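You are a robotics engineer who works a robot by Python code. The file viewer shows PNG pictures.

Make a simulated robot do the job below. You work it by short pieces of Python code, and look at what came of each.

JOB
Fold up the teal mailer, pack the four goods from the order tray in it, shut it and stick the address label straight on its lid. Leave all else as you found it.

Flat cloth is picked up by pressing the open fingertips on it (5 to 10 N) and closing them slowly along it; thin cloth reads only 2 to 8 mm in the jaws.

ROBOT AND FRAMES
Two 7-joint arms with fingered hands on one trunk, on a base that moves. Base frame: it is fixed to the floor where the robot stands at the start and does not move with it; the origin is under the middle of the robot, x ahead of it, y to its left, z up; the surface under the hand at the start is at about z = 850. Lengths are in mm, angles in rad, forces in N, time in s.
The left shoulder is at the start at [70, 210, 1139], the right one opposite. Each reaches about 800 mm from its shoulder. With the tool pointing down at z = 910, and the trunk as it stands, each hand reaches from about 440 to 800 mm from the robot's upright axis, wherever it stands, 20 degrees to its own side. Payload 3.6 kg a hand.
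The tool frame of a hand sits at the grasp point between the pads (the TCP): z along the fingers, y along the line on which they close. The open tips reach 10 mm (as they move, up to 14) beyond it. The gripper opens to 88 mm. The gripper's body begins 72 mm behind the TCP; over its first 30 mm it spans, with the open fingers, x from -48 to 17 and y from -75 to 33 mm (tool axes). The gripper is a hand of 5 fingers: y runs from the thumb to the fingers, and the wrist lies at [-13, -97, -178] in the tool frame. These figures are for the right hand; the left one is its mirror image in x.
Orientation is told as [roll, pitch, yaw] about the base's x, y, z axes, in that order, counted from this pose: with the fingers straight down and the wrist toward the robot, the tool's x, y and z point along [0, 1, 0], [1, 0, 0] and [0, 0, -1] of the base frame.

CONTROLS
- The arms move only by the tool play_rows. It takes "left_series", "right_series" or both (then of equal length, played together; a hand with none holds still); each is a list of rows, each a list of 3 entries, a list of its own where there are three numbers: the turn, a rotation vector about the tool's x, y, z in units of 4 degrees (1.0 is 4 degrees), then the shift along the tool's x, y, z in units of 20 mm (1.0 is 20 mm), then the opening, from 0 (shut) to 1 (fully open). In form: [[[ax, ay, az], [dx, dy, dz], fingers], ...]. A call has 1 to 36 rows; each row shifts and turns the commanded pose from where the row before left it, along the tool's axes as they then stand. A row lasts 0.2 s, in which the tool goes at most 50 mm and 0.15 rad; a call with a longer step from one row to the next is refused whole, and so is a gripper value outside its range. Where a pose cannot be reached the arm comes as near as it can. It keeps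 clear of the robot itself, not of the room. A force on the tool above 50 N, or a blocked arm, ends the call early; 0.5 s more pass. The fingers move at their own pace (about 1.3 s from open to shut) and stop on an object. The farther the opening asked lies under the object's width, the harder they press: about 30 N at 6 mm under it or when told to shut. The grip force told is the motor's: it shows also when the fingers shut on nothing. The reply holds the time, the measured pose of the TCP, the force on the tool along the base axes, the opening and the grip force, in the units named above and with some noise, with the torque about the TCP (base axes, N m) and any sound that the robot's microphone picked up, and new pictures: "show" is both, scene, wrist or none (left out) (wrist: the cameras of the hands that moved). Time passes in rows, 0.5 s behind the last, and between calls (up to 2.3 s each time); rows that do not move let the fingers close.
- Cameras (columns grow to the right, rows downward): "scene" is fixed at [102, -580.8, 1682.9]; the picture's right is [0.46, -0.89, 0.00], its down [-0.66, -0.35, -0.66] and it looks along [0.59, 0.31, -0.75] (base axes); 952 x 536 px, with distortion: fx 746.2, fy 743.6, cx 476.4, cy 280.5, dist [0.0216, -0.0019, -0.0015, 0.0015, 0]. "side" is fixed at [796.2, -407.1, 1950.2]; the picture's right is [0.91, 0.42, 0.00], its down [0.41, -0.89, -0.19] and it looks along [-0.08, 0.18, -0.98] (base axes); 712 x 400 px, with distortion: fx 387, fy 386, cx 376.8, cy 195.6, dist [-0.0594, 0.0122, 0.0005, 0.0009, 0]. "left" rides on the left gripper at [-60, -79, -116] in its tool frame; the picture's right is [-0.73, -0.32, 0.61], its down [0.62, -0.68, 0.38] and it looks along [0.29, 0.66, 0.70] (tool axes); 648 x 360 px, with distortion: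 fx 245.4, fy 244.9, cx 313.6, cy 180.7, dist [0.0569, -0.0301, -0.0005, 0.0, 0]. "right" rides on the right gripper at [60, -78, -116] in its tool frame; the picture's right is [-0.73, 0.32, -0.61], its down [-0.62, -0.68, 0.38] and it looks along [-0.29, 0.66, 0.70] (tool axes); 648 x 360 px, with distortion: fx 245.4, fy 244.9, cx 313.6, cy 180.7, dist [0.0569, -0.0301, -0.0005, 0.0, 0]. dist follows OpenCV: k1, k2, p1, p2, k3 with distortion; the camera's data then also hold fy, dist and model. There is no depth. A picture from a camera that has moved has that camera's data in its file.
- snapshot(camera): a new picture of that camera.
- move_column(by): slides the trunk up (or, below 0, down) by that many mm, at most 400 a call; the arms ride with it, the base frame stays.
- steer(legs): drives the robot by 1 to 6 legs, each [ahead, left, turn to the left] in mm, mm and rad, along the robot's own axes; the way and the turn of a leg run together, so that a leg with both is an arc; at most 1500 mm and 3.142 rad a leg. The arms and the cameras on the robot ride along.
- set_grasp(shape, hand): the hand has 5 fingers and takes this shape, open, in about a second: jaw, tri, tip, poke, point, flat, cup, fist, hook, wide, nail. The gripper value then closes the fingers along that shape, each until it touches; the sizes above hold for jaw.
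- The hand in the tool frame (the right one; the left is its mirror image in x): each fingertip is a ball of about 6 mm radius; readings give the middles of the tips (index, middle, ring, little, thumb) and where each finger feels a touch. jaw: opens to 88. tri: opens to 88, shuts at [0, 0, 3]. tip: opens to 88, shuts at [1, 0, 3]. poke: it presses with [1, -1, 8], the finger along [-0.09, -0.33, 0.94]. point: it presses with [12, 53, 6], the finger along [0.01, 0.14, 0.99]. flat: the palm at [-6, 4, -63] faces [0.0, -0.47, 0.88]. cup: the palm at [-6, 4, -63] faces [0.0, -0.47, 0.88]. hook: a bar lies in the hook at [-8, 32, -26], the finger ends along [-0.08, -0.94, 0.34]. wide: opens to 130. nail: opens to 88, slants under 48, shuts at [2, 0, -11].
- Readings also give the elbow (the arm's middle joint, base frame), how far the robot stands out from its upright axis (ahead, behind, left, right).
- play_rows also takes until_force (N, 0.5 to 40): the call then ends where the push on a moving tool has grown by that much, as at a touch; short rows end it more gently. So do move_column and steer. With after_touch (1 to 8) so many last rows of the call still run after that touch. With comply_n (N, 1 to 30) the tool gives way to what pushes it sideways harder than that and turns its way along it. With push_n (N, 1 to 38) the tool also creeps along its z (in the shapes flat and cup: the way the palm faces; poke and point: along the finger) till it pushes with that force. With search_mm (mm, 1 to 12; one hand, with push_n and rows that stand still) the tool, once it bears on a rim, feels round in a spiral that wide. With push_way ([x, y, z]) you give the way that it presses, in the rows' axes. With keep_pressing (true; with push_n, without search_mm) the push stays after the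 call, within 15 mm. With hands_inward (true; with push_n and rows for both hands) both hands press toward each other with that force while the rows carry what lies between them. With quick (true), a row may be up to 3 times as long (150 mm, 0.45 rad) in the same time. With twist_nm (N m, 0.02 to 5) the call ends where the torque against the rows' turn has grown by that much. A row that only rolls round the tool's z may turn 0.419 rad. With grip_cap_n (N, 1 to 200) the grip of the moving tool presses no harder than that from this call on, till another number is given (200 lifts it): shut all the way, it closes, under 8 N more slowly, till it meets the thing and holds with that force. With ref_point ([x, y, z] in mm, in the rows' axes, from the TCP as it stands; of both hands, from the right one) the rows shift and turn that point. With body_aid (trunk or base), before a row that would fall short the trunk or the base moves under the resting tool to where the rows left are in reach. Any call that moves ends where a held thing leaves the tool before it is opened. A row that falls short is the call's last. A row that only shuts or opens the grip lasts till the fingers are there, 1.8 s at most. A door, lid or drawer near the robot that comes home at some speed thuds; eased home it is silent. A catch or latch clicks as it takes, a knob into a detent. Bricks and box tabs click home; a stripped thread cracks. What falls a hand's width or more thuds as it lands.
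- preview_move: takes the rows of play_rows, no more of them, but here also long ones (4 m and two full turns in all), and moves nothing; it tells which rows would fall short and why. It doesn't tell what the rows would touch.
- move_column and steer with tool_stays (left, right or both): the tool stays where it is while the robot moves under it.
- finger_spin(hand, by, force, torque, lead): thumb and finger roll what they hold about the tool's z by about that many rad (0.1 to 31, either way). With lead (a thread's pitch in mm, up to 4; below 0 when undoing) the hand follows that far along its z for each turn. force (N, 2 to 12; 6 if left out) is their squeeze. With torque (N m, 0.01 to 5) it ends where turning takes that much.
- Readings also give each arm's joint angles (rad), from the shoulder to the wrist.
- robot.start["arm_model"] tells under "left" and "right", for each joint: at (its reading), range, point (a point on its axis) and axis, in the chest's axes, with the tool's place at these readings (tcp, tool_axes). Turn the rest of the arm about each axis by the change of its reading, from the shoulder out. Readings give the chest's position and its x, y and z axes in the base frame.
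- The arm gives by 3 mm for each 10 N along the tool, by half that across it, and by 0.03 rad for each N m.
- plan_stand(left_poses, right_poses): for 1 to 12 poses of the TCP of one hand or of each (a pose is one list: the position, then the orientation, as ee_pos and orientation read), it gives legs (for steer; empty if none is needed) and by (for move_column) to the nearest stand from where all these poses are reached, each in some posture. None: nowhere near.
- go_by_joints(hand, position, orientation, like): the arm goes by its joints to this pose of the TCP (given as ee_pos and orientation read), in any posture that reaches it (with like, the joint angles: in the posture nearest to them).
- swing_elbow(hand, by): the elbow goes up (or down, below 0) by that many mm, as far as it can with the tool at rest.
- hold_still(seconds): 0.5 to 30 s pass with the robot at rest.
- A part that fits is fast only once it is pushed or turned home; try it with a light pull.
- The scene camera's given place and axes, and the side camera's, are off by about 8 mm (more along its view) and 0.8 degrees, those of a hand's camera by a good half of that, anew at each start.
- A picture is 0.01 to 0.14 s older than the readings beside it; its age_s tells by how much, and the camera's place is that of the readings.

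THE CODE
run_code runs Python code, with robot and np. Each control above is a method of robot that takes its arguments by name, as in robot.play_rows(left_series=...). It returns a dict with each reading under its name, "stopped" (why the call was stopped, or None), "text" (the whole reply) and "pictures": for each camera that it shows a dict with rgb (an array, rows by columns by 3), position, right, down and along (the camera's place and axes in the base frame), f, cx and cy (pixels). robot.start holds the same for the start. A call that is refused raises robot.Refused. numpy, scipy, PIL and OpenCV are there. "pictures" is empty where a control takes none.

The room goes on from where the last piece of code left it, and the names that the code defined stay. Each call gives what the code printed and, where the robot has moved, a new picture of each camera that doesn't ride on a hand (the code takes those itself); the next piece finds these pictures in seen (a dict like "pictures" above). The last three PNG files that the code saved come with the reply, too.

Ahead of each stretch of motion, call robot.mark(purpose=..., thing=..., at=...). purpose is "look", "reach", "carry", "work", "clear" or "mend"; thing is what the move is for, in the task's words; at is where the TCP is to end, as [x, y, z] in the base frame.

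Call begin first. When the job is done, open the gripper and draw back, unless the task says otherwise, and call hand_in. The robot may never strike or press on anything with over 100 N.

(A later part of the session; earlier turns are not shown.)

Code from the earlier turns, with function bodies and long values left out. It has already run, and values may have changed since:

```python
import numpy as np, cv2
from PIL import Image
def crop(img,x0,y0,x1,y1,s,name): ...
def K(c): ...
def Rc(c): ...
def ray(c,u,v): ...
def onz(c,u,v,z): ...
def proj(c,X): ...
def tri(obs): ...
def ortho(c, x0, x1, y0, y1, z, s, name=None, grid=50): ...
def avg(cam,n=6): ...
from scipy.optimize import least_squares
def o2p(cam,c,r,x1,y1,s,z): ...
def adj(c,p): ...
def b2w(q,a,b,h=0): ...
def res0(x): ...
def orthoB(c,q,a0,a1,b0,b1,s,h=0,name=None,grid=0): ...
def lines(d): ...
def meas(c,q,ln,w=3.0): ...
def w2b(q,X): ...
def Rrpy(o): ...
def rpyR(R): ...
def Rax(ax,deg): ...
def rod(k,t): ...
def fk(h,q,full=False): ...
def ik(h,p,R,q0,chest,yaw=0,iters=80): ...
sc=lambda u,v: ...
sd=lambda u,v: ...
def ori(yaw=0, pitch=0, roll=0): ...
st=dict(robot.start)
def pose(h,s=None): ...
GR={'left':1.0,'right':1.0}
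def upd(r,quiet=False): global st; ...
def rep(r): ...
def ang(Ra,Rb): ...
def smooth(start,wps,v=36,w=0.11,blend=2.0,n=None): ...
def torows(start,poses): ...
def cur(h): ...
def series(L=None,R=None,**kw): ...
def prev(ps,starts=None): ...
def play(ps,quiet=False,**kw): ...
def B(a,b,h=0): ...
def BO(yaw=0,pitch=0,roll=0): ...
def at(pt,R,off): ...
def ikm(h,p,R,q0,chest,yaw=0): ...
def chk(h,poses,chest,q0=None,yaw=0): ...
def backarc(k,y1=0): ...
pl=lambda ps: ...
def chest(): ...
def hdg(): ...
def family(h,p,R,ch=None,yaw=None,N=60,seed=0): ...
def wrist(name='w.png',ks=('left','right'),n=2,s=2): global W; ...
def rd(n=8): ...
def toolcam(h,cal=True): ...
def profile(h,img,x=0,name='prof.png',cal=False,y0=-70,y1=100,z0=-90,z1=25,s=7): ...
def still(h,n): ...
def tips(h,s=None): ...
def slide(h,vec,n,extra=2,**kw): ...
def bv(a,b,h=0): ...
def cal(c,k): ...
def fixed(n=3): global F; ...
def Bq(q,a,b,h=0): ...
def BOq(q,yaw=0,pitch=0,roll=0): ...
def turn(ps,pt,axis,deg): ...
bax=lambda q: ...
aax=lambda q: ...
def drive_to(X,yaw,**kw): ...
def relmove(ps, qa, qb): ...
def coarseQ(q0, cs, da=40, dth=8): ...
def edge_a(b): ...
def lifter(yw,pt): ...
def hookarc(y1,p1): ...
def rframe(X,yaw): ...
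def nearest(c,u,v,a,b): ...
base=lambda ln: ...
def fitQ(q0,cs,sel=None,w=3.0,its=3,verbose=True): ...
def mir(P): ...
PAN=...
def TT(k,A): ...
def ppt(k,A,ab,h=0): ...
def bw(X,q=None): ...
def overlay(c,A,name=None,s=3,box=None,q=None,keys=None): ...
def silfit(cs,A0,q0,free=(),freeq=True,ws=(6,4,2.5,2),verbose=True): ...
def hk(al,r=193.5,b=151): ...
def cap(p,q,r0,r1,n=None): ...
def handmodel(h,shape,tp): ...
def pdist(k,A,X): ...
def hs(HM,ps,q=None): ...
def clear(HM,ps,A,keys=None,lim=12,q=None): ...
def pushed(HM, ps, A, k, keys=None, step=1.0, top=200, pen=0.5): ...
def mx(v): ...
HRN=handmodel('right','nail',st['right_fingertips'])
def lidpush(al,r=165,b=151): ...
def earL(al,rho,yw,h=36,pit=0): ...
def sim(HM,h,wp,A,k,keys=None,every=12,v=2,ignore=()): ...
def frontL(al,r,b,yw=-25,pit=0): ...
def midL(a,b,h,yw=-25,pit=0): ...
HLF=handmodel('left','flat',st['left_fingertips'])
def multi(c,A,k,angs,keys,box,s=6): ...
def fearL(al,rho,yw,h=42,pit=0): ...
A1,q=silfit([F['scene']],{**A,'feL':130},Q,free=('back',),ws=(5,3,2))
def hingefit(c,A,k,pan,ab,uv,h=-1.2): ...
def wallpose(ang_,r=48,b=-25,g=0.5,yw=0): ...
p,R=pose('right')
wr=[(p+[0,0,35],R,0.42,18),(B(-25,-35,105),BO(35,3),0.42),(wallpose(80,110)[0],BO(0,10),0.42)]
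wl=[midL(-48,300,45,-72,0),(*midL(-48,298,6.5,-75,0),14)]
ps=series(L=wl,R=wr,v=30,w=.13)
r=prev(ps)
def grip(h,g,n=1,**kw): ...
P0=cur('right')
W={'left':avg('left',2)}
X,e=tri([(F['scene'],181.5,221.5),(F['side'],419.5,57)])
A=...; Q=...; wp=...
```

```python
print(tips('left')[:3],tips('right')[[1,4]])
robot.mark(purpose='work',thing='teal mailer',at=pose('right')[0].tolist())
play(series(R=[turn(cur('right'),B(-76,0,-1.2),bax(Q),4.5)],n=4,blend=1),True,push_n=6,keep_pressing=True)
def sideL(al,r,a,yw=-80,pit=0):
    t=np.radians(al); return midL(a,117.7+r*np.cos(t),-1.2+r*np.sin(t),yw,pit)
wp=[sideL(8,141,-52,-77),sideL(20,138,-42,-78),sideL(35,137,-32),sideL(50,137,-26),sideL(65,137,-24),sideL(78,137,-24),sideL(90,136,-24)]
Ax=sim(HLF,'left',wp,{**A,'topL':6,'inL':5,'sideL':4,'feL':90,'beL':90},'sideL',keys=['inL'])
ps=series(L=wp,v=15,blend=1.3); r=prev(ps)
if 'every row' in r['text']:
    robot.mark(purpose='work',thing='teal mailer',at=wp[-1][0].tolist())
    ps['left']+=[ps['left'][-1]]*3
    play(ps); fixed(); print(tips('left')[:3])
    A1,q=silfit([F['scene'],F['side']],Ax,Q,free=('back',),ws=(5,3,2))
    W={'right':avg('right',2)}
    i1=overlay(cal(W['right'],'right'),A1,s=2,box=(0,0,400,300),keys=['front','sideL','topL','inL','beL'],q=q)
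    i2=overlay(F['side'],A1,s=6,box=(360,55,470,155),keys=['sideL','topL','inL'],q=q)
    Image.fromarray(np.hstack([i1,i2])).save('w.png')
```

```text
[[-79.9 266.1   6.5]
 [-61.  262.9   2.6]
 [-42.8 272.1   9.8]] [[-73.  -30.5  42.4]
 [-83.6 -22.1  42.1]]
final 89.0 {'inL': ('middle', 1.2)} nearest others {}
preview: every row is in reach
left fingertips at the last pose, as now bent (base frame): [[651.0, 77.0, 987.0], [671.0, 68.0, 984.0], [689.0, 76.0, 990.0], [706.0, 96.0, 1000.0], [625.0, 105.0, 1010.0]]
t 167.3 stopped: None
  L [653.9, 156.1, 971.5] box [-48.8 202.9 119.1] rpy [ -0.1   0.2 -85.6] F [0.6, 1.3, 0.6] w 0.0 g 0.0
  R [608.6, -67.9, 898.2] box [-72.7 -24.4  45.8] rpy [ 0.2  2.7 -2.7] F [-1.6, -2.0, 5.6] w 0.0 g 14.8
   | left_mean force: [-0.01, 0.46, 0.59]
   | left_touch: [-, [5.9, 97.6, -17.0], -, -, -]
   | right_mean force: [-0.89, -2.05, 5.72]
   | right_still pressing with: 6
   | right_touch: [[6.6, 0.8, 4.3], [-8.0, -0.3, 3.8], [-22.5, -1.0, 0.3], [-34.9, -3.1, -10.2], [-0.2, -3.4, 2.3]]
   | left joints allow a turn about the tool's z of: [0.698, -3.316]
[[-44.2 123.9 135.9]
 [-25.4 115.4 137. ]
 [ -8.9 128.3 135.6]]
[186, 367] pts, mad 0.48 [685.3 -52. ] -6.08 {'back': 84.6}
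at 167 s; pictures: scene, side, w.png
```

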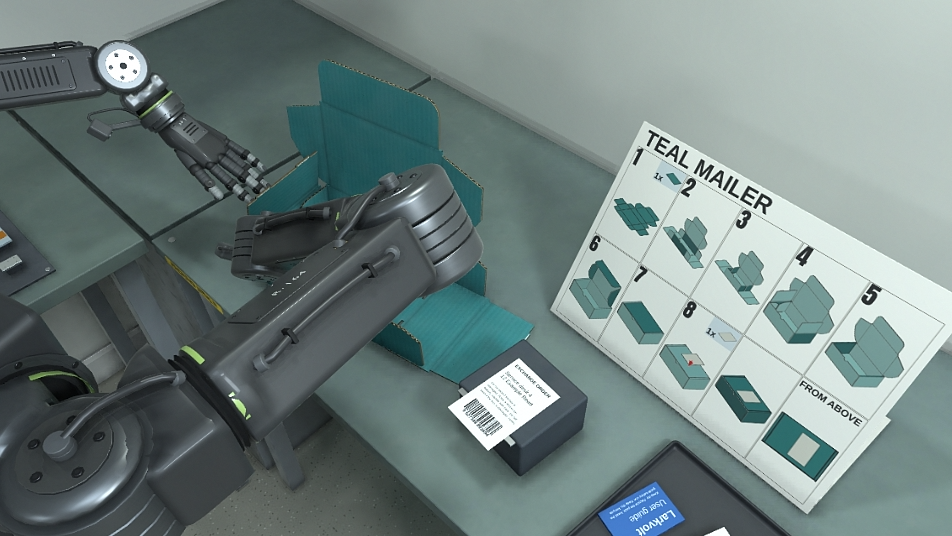

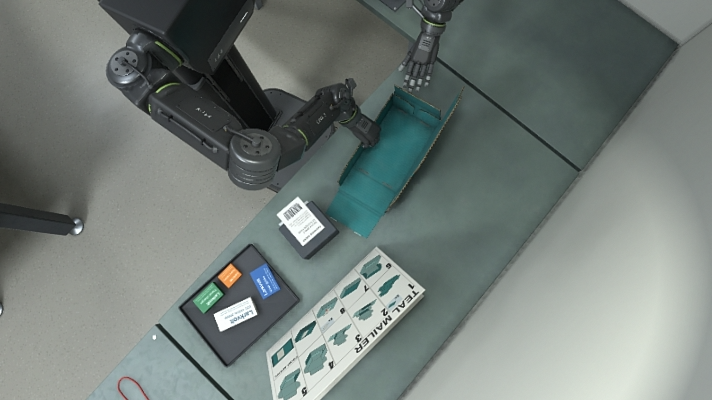

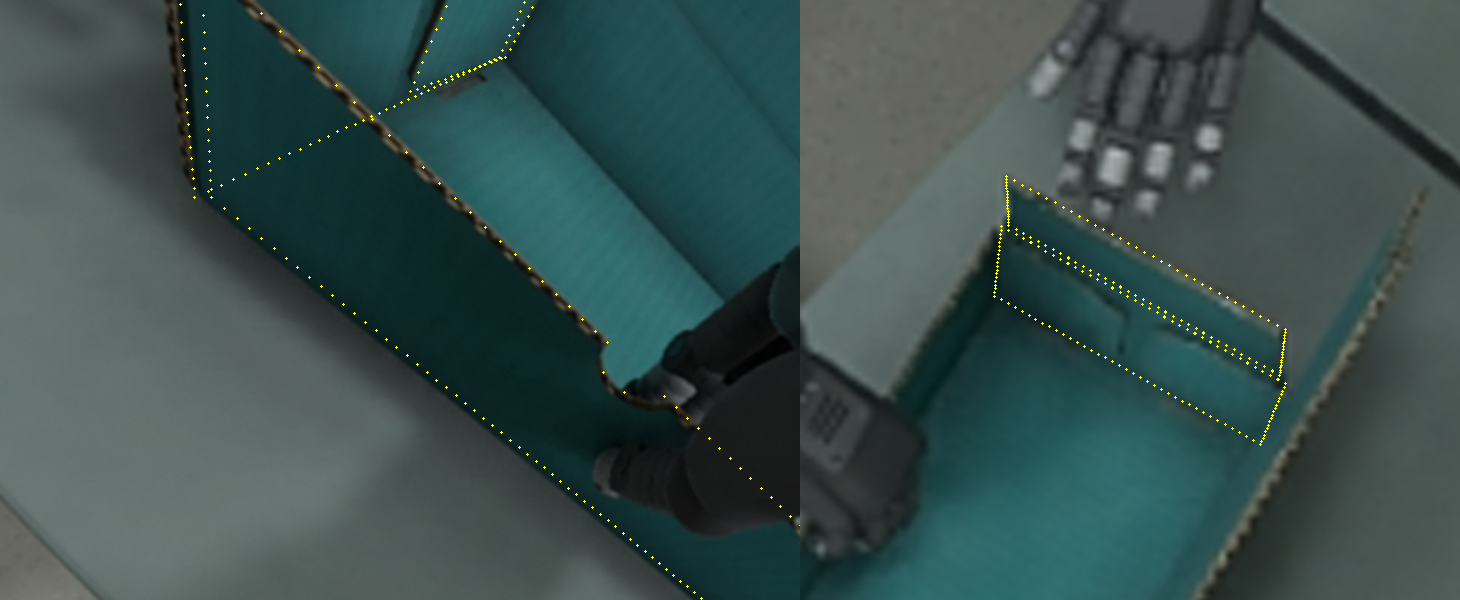

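```python
Q=q; A=dict(A1); A.update(front=90,feL=88,beL=88)
def wallpts(sg,be,s1,s2,off=7.2):
    # (b,h) of thumb and finger ball centres for side angle sg and roll-over be
    u=lambda d:np.array([np.cos(np.radians(d)),np.sin(np.radians(d))]); nrm_=lambda d:u(d-90)
    top=np.array([117.7,-1.2])+76.3*u(sg); c2=top+7.1*u(sg+be/2)
    return top-s1*u(sg)+off*nrm_(sg), c2+s2*u(sg+be)+off*nrm_(sg+be)
def jawpose(sd_,sg,be,s1,s2,a=-12,yw=90,pit=None,g=None,extra=0):
    sgn=1 if sd_=='L' else -1
    th,fi=wallpts(sg,be,s1,s2); d=fi-th
    if g is None: g=np.clip((np.linalg.norm(d)-13-extra)/86,0,1); pit=np.degrees(np.arctan2(d[1],-d[0]))
    R=BO(-sgn*yw,pit); off=[sgn*9,6+43*g+ (0 if extra==0 else 0),3]
    return (at(B(a+9,sgn*fi[0],fi[1]),R,off),R,float(g))
for be in(70,85,100,120,140,160,175,180):
    s1=np.interp(be,[85,180],[52,45]); s2=np.interp(be,[85,180],[50,45]); th,fi=wallpts(90,be,s1,s2); d=fi-th
    print(be,th.round(),fi.round(),np.linalg.norm(d).round(),np.degrees(np.arctan2(d[1],-d[0])).round())
def rollpath(sd_,a=-12,y0=78):
    w=[jawpose(sd_,sg,8,50,50,a,y0,45,.98) for sg in(38,50,65,80)]+[jawpose(sd_,90,be,50,50,a,yw,45,.98) for be,yw in((12,84),(35,88),(60,90))]
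    return w+[jawpose(sd_,90,be,np.interp(be,[85,180],[52,45]),np.interp(be,[85,180],[50,45]),a) for be in(85,100,115,130,145,160,172)]
wp=rollpath('L')
for dx,dz in((60,0),(100,0),(60,-60)):
    ch=chest()+[dx,0,dz]; print(dx,dz,chk('left',wp,ch,yaw=hdg()),'| R',chk('right',[cur('right')],ch,yaw=hdg()))
def jawtips(h,g):
    t=np.array([[5,6+43*g,2.5],[-9,6+44*g,3],[-23,6+44*g,0],[-36,8+40*g,-10-6*g],[0,-7-43*g,2.]]); return mx(t) if h=='left' else t
for w_,(sg,be) in zip(wp,[(50,0),(50,8),(65,8),(80,8),(90,12),(90,35),(90,60)]+[(90,b) for b in(85,100,115,130,145,160,172)]):
    HM=handmodel('left','jaw',jawtips('left',w_[2])); Ax={**A,'sideL':sg,'topL':be/2,'inL':be/2}
    body=~np.isin(HM[1],['index','middle','ring','thumb']); X,r_=hs(HM,w_)
    print(sg,be,round(w_[2],2),clear(HM,w_,Ax,lim=6),'body',clear((HM[0][body],HM[1][body]),w_,Ax,lim=8),'low',(X[:,2]-r_).min().round())
```

```text
70 [125.  23.] [ 69. 105.] 99.0 56.0
85 [125.  23.] [64. 92.] 92.0 48.0
100 [125.  24.] [63. 78.] 82.0 41.0
120 [125.  26.] [66. 61.] 68.0 31.0
140 [125.  27.] [75. 46.] 53.0 21.0
160 [125.  29.] [88. 36.] 37.0 11.0
175 [125.  30.] [99. 31.] 25.0 3.0
180 [125.  30.] [103.  30.] 22.0 0.0
60 0 0.00 0.11 0.24 0.36 0.29 0.24 0.21 0.16 0.28 0.38 0.47 0.53 0.57 0.57 | R 0.14
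100 0 0.03 0.07 0.15 0.22 0.16 0.14 0.14 0.11 0.19 0.26 0.32 0.36 0.39 0.40 | R 0.09
60 -60 0.01 0.06 0.13 0.20 0.14 0.11 0.11 0.10 0.16 0.21 0.26 0.30 0.32 0.33 | R 0.16
50 0 0.98 {} body {} low 7.0
50 8 0.98 {'inL': ('middle', -3.3)} body {} low 27.0
65 8 0.98 {'inL': ('index', -2.5)} body {} low 46.0
80 8 0.98 {'inL': ('index', -2.6)} body {} low 56.0
90 12 0.98 {'inL': ('index', -1.0)} body {} low 58.0
90 35 0.98 {'inL': ('middle', -0.1)} body {} low 53.0
90 60 0.98 {'inL': ('middle', 0.3)} body {} low 38.0
90 85 0.92 {'feL': ('thumb', 1.4), 'sideL': ('thumb', 0.4), 'inL': ('index', 0.4)} body {} low 17.0
90 100 0.81 {'feL': ('thumb', 1.3), 'sideL': ('thumb', 0.4), 'inL': ('index', 0.4)} body {} low 19.0
90 115 0.69 {'feL': ('thumb', 1.2), 'sideL': ('thumb', 0.3), 'inL': ('index', 0.3)} body {} low 20.0
90 130 0.56 {'feL': ('thumb', 1.1), 'sideL': ('thumb', 0.1), 'inL': ('index', 0.3)} body {'inL': ('little', 7.1)} low 21.0
90 145 0.42 {'feL': ('thumb', 1.0), 'sideL': ('thumb', 0.0), 'inL': ('index', 0.2)} body {'inL': ('little', 5.3)} low 22.0
90 160 0.28 {'feL': ('thumb', 0.8), 'sideL': ('thumb', -0.1), 'inL': ('index', 0.2)} body {'inL': ('little', 3.6)} low 23.0
90 172 0.17 {'feL': ('thumb', 0.7), 'sideL': ('thumb', -0.2), 'inL': ('index', 0.1)} body {'inL': ('little', 2.5)} low 24.0
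at 167 s; pictures: none, as the robot has not moved
```

```python
robot.mark(purpose='reach',thing='teal mailer',at=rollpath('L')[1][0].tolist())
R1=BO(-72,25)
wp=[sideL(75,137,-24),sideL(58,138,-24),sideL(42,142,-24,-78,5),(B(-85,305,95),R1,1.0,25)]
ps=series(L=wp,v=24,blend=1.3); r=prev(ps)
if 'every row' in r['text']:
    play(ps,True)
    upd(robot.set_grasp(shape='jaw',hand='left'),True); GR['left']=1.0
    upd(robot.steer(legs=[[60,0,0]],tool_stays='right'))
    upd(robot.play_rows(right_series=still('right',3),push_n=11,keep_pressing=True,grip_cap_n=22))
    fixed(); A,Q=silfit([F['scene'],F['side']],{**A,'sideL':50,'topL':0,'inL':0},Q,free=('back','sideL','inL'),ws=(9,6,4,2))
    print(tips('left')[[1,4]],tips('right')[[1,4]])
    overlay(F['side'],A,'d.png',s=4)
```

```text
preview: every row is in reach
left fingertips at the last pose, as now bent (base frame): [[639.0, 196.0, 994.0], [658.0, 189.0, 999.0], [674.0, 201.0, 995.0], [688.0, 225.0, 1000.0], [607.0, 227.0, 1002.0]]
t 173.1 stopped: None
  L [695.1, 260.1, 947.0] box [-23.4 311.4  94.6] rpy [  0.2 -25.1 -78.3] F [-0.7, 0.3, 0.5] w 87.7 g 0.1
  R [607.5, -65.0, 897.7] box [-76.  -21.2  45.3] rpy [ 0.2  2.5 -2.6] F [1.8, 2.0, 5.3] w 0.0 g 15.2
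   | right_still pressing with: 6
   | right_touch: [[1.7, 0.5, 4.5], [-8.8, -0.2, 4.4], [-23.1, -1.8, -0.3], [-37.2, -3.3, -9.4], [-0.5, -3.0, 2.4]]
t 174.2 stopped: None
  L [695.5, 258.4, 946.2] box [-22.8 309.7  93.8] rpy [  0.2 -25.1 -78.3] F [1.0, 0.0, -0.8] w 87.7 g 0.1
  R [607.3, -67.2, 897.9] box [-76.  -23.4  45.5] rpy [ 0.2  2.5 -2.6] F [-2.2, -2.4, 10.6] w 0.0 g 21.9
   | left_mean force: [-0.19, 0.2, 0.15]
   | right_mean force: [-0.98, -1.43, 9.29]
   | right_still pressing with: 11
   | right_touch: [[7.6, 0.7, 4.3], [-8.7, 0.7, 3.7], [-22.7, -0.7, 0.4], [-36.4, -2.9, -9.4], [0.1, -3.3, 1.4]]
   | right joints allow a turn about the tool's z of: [1.745, -3.316]
[207, 360] pts, mad 0.31 [685.2 -51. ] -6.12 {'back': 84.5, 'sideL': 51.7, 'inL': 3.9}
[[  0.2 267.6 111.9]
 [-37.4 351.6  71.1]] [[-71.6 -33.1  42.6]
 [-81.4 -23.7  43.9]]
at 174 s; pictures: scene, side, d.png
```

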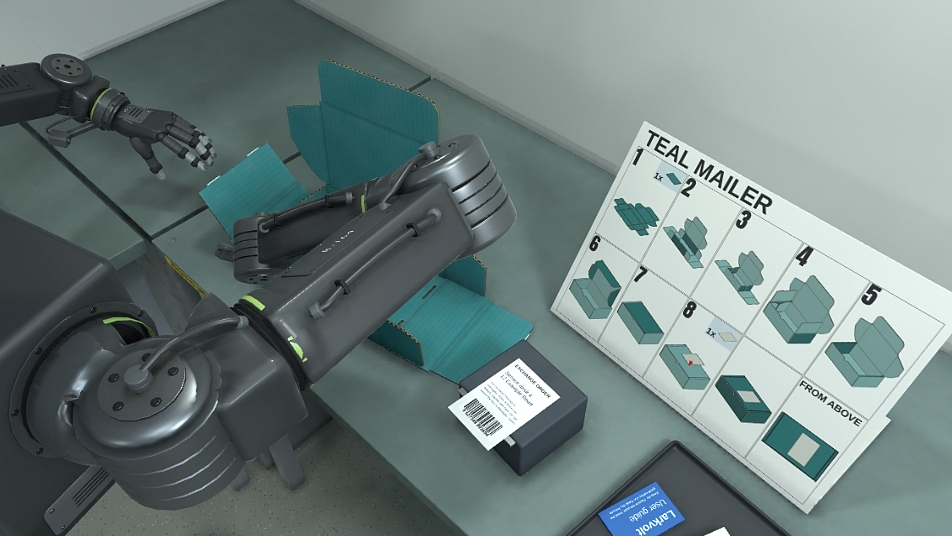

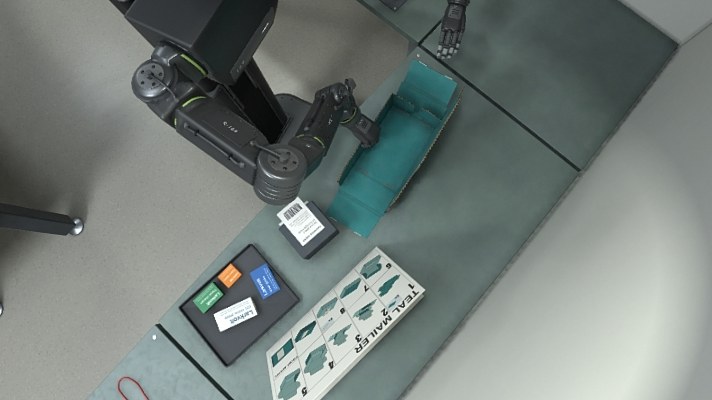

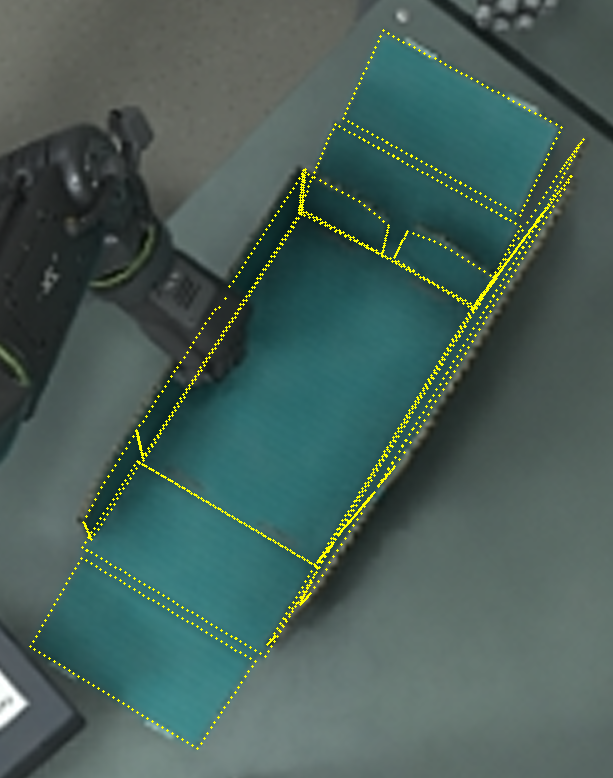

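```python
import inspect
fixed(); 
Image.fromarray(cv2.resize(F['scene']['rgb'],None,fx=1.6,fy=1.6,interpolation=cv2.INTER_CUBIC)).save('a.png')
overlay(F['side'],A,'b.png',s=5)
wrist('c.png')
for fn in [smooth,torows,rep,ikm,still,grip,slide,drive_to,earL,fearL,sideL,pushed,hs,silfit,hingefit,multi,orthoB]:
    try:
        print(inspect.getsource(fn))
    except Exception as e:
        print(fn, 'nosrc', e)
print(PAN)
```

```text
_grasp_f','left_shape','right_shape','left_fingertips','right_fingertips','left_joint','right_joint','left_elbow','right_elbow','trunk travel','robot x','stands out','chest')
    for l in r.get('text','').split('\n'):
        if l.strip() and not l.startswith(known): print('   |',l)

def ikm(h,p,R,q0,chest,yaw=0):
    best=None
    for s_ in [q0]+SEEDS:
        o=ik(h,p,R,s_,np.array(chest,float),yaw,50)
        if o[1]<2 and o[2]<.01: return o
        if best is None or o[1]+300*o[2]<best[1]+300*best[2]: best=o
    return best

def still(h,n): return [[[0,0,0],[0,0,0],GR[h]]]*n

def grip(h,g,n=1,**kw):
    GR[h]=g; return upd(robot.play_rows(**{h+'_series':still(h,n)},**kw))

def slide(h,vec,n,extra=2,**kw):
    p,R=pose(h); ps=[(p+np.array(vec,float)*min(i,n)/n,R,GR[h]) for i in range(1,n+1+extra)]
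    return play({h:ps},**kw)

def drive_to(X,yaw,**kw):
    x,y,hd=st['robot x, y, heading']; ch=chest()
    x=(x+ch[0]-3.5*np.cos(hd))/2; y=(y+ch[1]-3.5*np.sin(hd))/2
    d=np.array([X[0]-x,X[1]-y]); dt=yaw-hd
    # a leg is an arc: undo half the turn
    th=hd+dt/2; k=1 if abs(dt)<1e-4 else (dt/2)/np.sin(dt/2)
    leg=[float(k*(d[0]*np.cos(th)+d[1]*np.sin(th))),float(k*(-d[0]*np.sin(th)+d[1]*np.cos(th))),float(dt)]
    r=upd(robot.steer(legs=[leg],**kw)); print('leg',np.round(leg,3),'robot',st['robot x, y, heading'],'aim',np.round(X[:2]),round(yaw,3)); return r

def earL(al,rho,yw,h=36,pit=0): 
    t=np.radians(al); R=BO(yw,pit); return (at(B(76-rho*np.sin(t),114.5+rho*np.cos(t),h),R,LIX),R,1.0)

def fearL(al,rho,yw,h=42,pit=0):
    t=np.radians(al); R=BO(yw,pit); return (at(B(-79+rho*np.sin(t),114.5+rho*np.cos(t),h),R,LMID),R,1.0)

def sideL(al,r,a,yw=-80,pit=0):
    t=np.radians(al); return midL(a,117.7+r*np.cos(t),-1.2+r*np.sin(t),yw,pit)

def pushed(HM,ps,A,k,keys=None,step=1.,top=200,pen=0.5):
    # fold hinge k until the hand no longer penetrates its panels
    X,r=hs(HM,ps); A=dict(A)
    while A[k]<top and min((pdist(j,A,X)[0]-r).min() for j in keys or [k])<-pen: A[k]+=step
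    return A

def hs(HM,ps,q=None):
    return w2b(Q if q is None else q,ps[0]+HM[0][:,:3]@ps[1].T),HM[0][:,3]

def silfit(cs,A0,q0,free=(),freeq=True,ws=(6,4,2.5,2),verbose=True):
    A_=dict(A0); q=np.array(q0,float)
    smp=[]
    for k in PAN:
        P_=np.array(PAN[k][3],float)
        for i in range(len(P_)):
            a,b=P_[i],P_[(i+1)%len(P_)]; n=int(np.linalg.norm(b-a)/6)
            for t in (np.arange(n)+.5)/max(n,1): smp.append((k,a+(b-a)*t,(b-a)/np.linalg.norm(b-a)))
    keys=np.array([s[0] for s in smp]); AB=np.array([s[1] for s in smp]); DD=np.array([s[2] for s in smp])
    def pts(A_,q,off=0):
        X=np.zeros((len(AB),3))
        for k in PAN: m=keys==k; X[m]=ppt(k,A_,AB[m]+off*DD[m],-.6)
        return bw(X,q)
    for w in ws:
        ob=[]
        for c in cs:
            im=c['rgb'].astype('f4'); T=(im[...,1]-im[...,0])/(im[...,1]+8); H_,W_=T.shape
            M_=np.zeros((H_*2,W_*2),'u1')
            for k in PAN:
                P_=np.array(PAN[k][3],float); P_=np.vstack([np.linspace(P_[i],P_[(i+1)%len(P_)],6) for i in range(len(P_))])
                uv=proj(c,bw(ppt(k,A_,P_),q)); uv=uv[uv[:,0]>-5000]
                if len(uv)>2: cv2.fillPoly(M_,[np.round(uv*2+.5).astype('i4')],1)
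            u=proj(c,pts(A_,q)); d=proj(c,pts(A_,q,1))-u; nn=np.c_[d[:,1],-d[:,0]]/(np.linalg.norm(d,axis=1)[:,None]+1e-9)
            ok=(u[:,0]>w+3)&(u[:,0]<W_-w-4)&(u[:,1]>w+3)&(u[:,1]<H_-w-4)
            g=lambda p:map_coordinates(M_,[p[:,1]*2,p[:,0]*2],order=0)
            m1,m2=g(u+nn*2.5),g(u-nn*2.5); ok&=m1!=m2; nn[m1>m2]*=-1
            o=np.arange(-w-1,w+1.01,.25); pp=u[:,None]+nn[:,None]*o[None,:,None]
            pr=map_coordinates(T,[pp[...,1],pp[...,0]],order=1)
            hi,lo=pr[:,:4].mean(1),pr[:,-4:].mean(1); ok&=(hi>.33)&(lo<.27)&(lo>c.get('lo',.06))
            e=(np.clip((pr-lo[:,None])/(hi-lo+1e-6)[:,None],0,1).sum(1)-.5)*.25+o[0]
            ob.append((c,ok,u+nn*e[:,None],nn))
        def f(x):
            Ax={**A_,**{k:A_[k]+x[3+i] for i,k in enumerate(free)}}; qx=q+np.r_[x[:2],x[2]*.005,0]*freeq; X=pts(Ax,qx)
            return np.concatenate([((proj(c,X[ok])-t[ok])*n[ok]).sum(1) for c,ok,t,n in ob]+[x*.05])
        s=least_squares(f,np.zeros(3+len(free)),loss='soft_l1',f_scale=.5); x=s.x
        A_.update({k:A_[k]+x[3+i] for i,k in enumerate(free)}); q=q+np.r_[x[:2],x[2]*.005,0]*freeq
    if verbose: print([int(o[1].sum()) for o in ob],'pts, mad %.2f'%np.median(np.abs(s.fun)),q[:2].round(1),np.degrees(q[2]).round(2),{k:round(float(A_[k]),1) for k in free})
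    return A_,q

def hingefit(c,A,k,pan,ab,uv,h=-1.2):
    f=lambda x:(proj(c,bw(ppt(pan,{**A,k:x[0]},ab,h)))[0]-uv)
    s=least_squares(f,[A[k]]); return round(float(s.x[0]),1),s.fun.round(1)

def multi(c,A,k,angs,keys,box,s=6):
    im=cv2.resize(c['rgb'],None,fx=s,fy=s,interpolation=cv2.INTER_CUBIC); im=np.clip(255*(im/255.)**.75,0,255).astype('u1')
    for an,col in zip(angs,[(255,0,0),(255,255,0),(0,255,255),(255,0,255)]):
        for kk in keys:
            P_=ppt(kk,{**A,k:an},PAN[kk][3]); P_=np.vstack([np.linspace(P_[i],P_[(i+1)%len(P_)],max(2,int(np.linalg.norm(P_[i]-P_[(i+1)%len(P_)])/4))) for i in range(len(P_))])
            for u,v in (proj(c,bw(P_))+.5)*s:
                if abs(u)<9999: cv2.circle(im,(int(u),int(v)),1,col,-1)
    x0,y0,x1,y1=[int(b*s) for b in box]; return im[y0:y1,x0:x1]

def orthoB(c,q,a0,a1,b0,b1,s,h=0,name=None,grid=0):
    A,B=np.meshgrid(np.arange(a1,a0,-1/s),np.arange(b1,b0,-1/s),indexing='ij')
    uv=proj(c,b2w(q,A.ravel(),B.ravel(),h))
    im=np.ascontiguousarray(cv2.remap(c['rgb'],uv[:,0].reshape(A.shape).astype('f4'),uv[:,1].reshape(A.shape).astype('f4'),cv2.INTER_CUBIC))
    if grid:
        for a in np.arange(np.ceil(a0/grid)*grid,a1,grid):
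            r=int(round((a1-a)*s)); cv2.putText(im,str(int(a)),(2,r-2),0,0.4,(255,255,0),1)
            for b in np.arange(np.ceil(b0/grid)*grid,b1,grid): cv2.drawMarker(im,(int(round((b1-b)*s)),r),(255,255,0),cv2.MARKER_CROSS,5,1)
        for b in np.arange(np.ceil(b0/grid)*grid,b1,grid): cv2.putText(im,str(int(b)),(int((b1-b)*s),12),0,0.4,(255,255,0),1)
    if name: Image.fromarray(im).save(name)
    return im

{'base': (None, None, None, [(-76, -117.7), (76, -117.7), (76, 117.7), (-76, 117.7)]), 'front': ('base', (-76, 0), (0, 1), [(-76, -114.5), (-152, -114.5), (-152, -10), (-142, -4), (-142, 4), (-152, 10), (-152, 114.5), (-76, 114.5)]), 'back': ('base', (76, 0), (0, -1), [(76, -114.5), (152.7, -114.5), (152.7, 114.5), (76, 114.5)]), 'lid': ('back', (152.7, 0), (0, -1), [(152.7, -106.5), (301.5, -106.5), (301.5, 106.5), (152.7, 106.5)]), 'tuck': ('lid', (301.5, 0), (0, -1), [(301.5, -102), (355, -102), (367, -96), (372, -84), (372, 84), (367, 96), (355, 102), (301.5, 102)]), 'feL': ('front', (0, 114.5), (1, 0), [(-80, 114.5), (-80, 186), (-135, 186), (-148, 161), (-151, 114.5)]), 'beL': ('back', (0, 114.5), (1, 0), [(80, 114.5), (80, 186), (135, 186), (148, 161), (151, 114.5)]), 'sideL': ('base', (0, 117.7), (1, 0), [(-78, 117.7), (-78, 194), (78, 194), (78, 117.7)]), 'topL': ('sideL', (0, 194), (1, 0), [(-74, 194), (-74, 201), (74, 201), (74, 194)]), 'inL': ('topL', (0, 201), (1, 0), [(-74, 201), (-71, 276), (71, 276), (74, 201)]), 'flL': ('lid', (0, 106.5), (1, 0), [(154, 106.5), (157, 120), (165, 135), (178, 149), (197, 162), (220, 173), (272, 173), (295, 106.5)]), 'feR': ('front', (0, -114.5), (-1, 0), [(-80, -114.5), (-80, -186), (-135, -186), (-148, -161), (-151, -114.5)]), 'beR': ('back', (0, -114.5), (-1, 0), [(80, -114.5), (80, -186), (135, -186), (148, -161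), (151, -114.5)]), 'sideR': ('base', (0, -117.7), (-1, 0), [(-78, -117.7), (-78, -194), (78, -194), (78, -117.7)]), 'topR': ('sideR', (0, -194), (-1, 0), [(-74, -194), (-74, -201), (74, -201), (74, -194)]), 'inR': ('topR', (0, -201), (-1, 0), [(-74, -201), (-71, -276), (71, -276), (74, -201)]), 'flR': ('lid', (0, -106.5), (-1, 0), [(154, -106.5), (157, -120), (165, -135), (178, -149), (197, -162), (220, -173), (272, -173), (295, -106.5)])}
at 174 s; pictures: a.png, b.png, c.png
```

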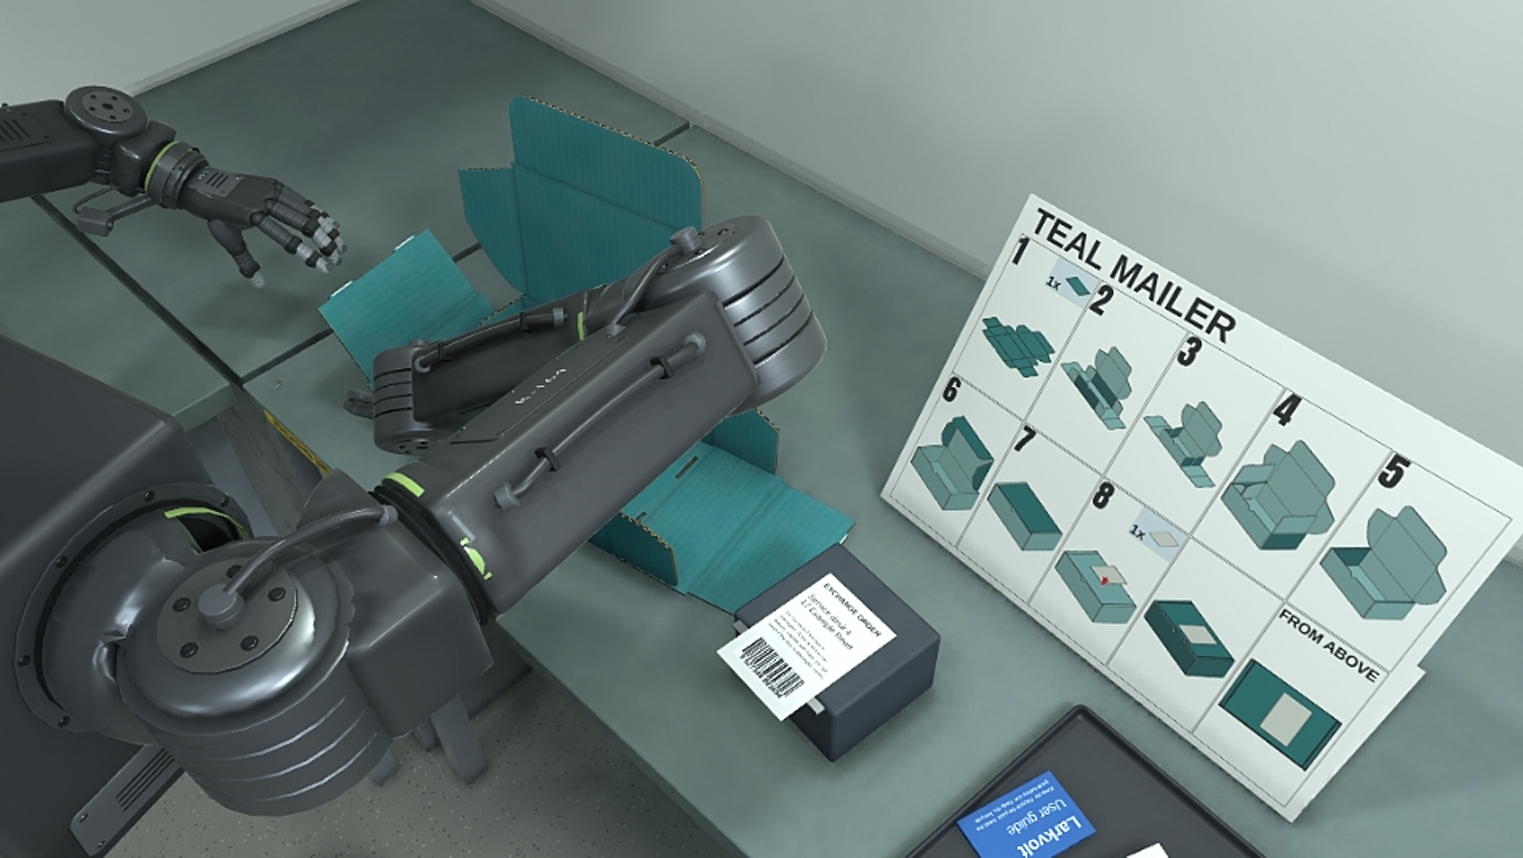

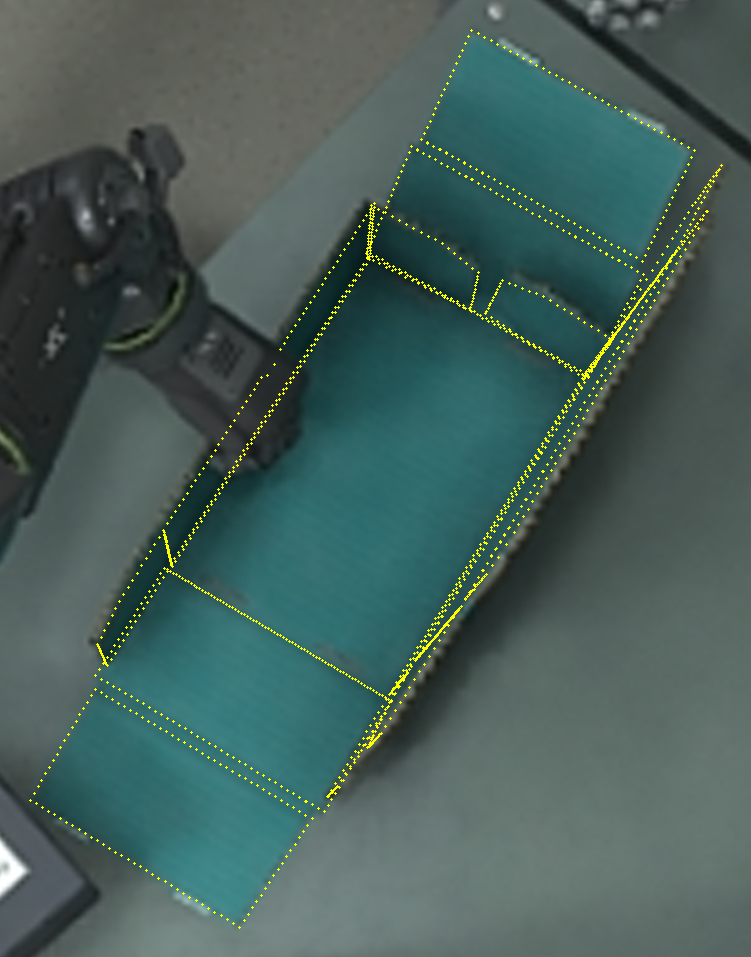

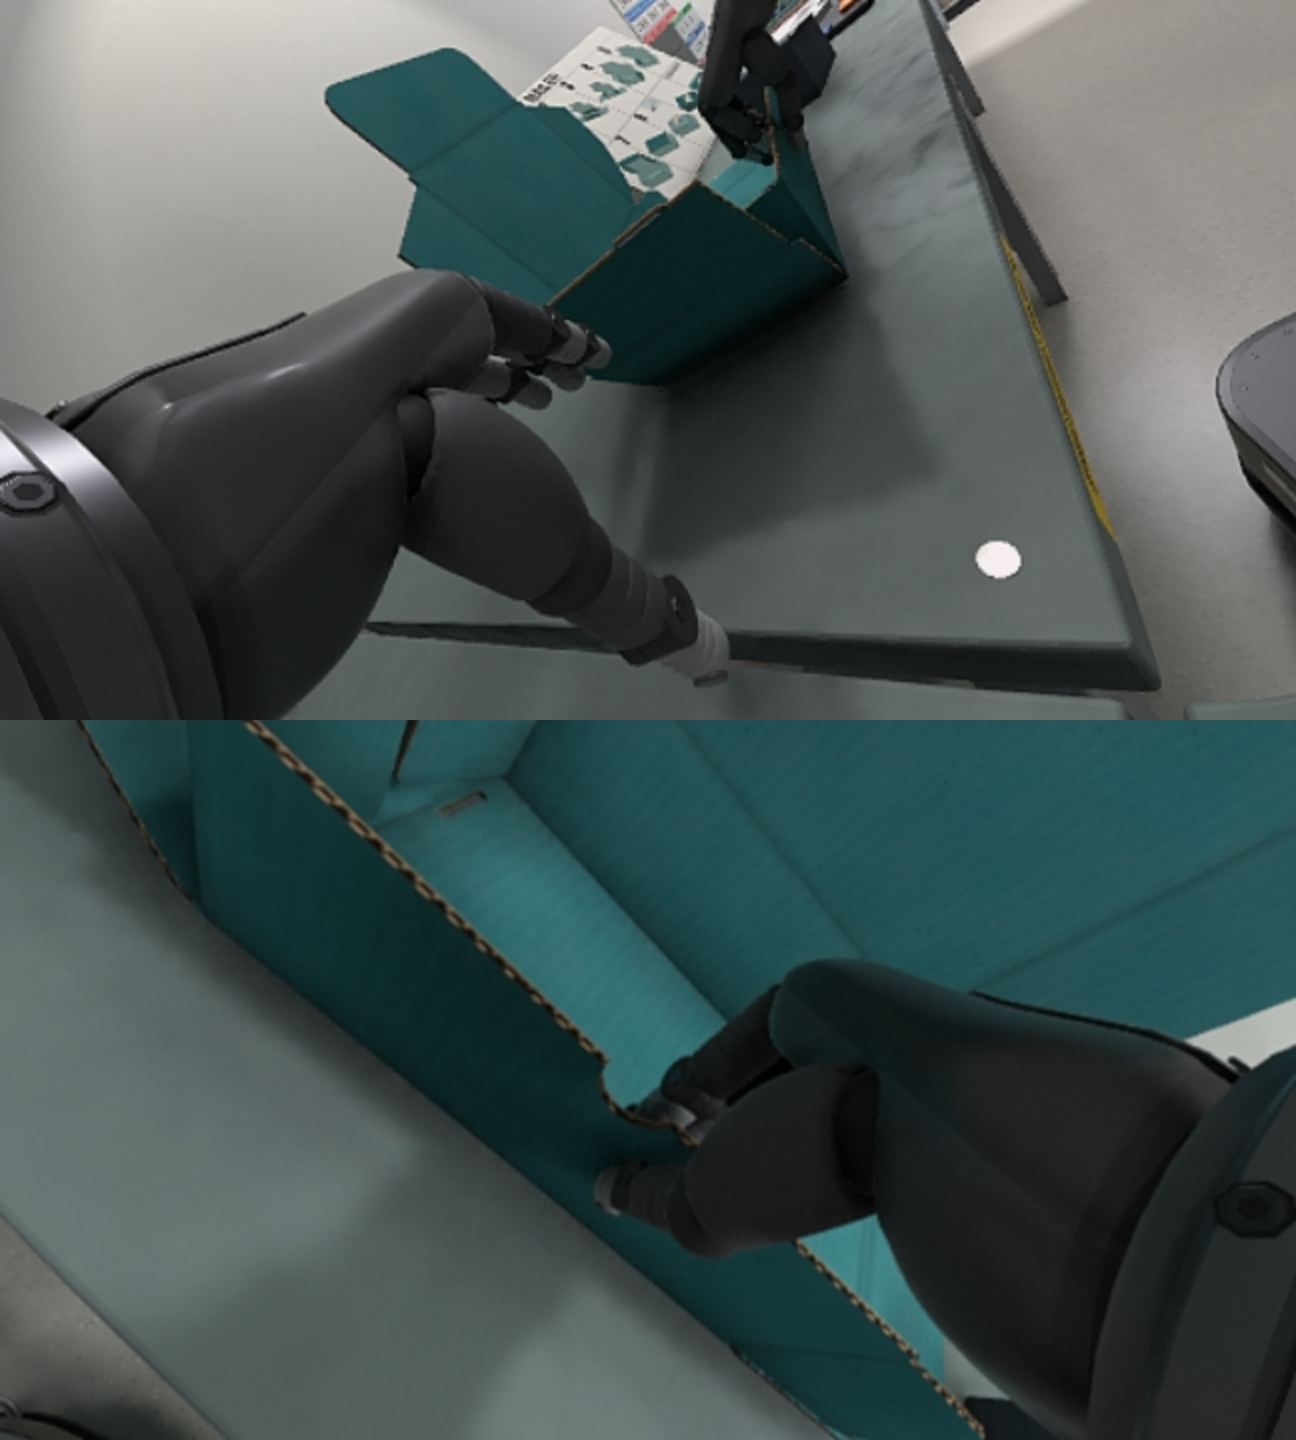

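```python
print(st['text'])
for sg,be,w in zip([38,50,65,80]+[90]*10,[8]*4+[12,35,60,85,100,115,130,145,160,172],rollpath('L')):
    p,R,g=w
    t=w2b(Q,p+jawtips('left',g)@R.T)
    print(sg,be,'TCP',w2b(Q,p[None])[0].round(0),'g',round(g,2),'mid',t[1].round(0),'thumb',t[4].round(0))
```

```text
time_s: 174.2
left_ee_pos: [695.5, 258.4, 946.2]
left_orientation: [0.003, -0.438, -1.367]
left_force: [1.0, 0.0, -0.8]
left_mean force: [-0.19, 0.2, 0.15]
left_ft_torque: [0.0, 0.03, -0.02]
left_grip_width: 87.7
left_grasp_force: 0.1
left_shape: jaw
left_fingertips: [[-4.5, 49.1, 1.8], [9.3, 49.5, 3.2], [24.6, 49.6, -0.3], [35.8, 47.7, -15.9], [-0.8, -50.6, 1.4]]
left_joint angles: [0.984, 1.122, -1.286, 1.216, 2.588, -1.152, -1.728]
left_elbow: [397.5, 420.9, 1159.2]
right_ee_pos: [607.3, -67.2, 897.9]
right_orientation: [0.003, 0.044, -0.045]
right_force: [-2.2, -2.4, 10.6]
right_mean force: [-0.98, -1.43, 9.29]
right_still pressing with: 11
right_ft_torque: [-0.03, -0.03, 0.03]
right_grip_width: 0.0
right_grasp_force: 21.9
right_shape: jaw
right_fingertips: [[5.8, 4.3, 3.5], [-9.0, 3.7, 2.7], [-24.4, 2.8, 0.1], [-36.2, 1.3, -10.2], [1.0, -5.5, 1.8]]
right_touch: [[7.6, 0.7, 4.3], [-8.7, 0.7, 3.7], [-22.7, -0.7, 0.4], [-36.4, -2.9, -9.4], [0.1, -3.3, 1.4]]
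right_joint angles: [1.606, 0.255, -2.175, 2.009, 0.712, -1.258, 2.096]
right_elbow: [538.8, -322.4, 1236.3]
right joints allow a turn about the tool's z of: [1.745, -3.316]
trunk travel left (down, up): [-780.0, 160.0]
robot x, y, heading: [175.1, -46.0, -0.03]
stands out: [561.0, 267.0, 548.0, 331.0]
chest position: [177.8, -46.5, 1243.6]
chest axes: [[0.9996, -0.028, -0.0015], [0.028, 0.9996, -0.001], [0.0016, 0.0009, 1.0]]
38 8 TCP [-19. 257.  50.] g 0.98 mid [ -3. 222.  82.] thumb [-26. 289.  13.]
50 8 TCP [-19. 237.  70.] g 0.98 mid [ -3. 203. 102.] thumb [-26. 270.  33.]
65 8 TCP [-19. 207.  88.] g 0.98 mid [ -3. 173. 121.] thumb [-26. 240.  52.]
80 8 TCP [-19. 174.  99.] g 0.98 mid [ -3. 140. 131.] thumb [-26. 207.  63.]
90 12 TCP [-16. 149. 101.] g 0.98 mid [ -3. 113. 133.] thumb [-19. 182.  64.]
90 35 TCP [-13. 129.  95.] g 0.98 mid [ -3.  92. 128.] thumb [-14. 162.  59.]
90 60 TCP [-12. 111.  81.] g 0.98 mid [ -3.  74. 113.] thumb [-12. 144.  44.]
90 85 TCP [-12.  96.  60.] g 0.92 mid [-3. 63. 93.] thumb [-12. 126.  24.]
90 100 TCP [-12.  95.  54.] g 0.81 mid [-3. 62. 79.] thumb [-12. 126.  25.]
90 115 TCP [-12.  96.  48.] g 0.69 mid [-3. 64. 65.] thumb [-12. 125.  26.]
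90 130 TCP [-12.  98.  43.] g 0.56 mid [-3. 70. 53.] thumb [-12. 125.  27.]
90 145 TCP [-12. 102.  38.] g 0.42 mid [-3. 78. 43.] thumb [-12. 125.  28.]
90 160 TCP [-12. 107.  35.] g 0.28 mid [-3. 88. 36.] thumb [-12. 125.  30.]
90 172 TCP [-12. 111.  34.] g 0.17 mid [-3. 97. 32.] thumb [-12. 125.  31.]
at 174 s; pictures: none, as the robot has not moved
```

```python
a_=-12
w1=[jawpose('L',sg,8,50,50,a_,78,45,.98) for sg in(50,65,80)]+[jawpose('L',90,be,50,50,a_,yw,45,.98) for be,yw in((12,84),(35,88),(60,90))]+[jawpose('L',90,85,46,52,a_)]
w2=[jawpose('L',90,be,s1,s2,a_) for be,s1,s2 in((100,40,50),(115,36,48),(130,35,46),(145,36,44),(160,39,43),(172,42,42))]
for w,(sg,be) in zip(w1+w2,[(50,8),(65,8),(80,8),(90,12),(90,35),(90,60),(90,85),(90,100),(90,115),(90,130),(90,145),(90,160),(90,172)]):
    HM=handmodel('left','jaw',jawtips('right',w[2]))
    Ax={**A,'sideL':sg,'topL':be/2,'inL':be/2}
    t=w2b(Q,w[0]+jawtips('left',w[2])@w[1].T)
    X,r=hs(HM,w)
    print(sg,be,round(w[2],2),'mid',t[1].round(0),'th',t[4].round(0),'minh',(X[:,2]-r).min().round(0),clear(HM,w,Ax,lim=15))
print(chk('left',w1+w2,chest(),yaw=hdg()))
ps=series(L=w1,v=22,w=.09); print(len(ps['left'])); r=prev(ps)
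```

```text
50 8 0.98 mid [ -3. 203. 102.] th [-26. 270.  33.] minh 27.0 {'inL': ('ring', -5.9)}
65 8 0.98 mid [ -3. 173. 121.] th [-26. 240.  52.] minh 46.0 {'inL': ('ring', -5.8)}
80 8 0.98 mid [ -3. 140. 131.] th [-26. 207.  63.] minh 56.0 {'inL': ('ring', -5.3)}
90 12 0.98 mid [ -3. 113. 133.] th [-19. 182.  64.] minh 58.0 {'inL': ('middle', -2.4)}
90 35 0.98 mid [ -3.  92. 128.] th [-14. 162.  59.] minh 53.0 {'inL': ('middle', -0.7)}
90 60 0.98 mid [ -3.  74. 113.] th [-12. 144.  44.] minh 38.0 {'inL': ('middle', 0.3)}
90 85 0.89 mid [-3. 61. 93.] th [-12. 126.  30.] minh 24.0 {'feL': ('thumb', 1.4), 'beL': ('thumb', 13.5), 'sideL': ('thumb', 0.4), 'inL': ('index', 0.5)}
90 100 0.74 mid [-3. 61. 78.] th [-12. 125.  36.] minh 30.0 {'feL': ('thumb', 1.2), 'beL': ('thumb', 14.0), 'sideL': ('thumb', 0.3), 'inL': ('index', 0.4)}
90 115 0.61 mid [-3. 65. 65.] th [-12. 125.  40.] minh 34.0 {'feL': ('thumb', 1.1), 'beL': ('thumb', 14.3), 'sideL': ('thumb', 0.1), 'inL': ('index', 0.4)}
90 130 0.49 mid [-3. 71. 54.] th [-12. 125.  41.] minh 35.0 {'feL': ('thumb', 0.9), 'beL': ('thumb', 14.3), 'sideL': ('thumb', -0.0), 'topL': ('thumb', 14.3), 'inL': ('index', 0.4)}
90 145 0.38 mid [-3. 79. 45.] th [-12. 125.  40.] minh 34.0 {'feL': ('thumb', 0.8), 'beL': ('thumb', 14.2), 'sideL': ('thumb', -0.2), 'topL': ('thumb', 12.9), 'inL': ('index', 0.3)}
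90 160 0.26 mid [-3. 89. 38.] th [-12. 125.  37.] minh 31.0 {'feL': ('thumb', 0.7), 'beL': ('thumb', 13.9), 'sideL': ('thumb', -0.2), 'topL': ('thumb', 13.6), 'inL': ('index', 0.2)}
90 172 0.17 mid [-3. 97. 35.] th [-12. 125.  34.] minh 28.0 {'feL': ('thumb', 0.7), 'beL': ('thumb', 13.6), 'sideL': ('thumb', -0.2), 'topL': ('little', 7.7), 'inL': ('index', 0.1)}
0.02 0.10 0.17 0.11 0.08 0.07 0.09 0.20 0.28 0.33 0.35 0.37 0.37
14
preview: every row is in reach
left fingertips at the last pose, as now bent (base frame): [[674.0, 10.0, 949.0], [688.0, 7.0, 949.0], [703.0, 7.0, 951.0], [716.0, 19.0, 961.0], [686.0, 80.0, 879.0]]
at 174 s; pictures: scene, side
```

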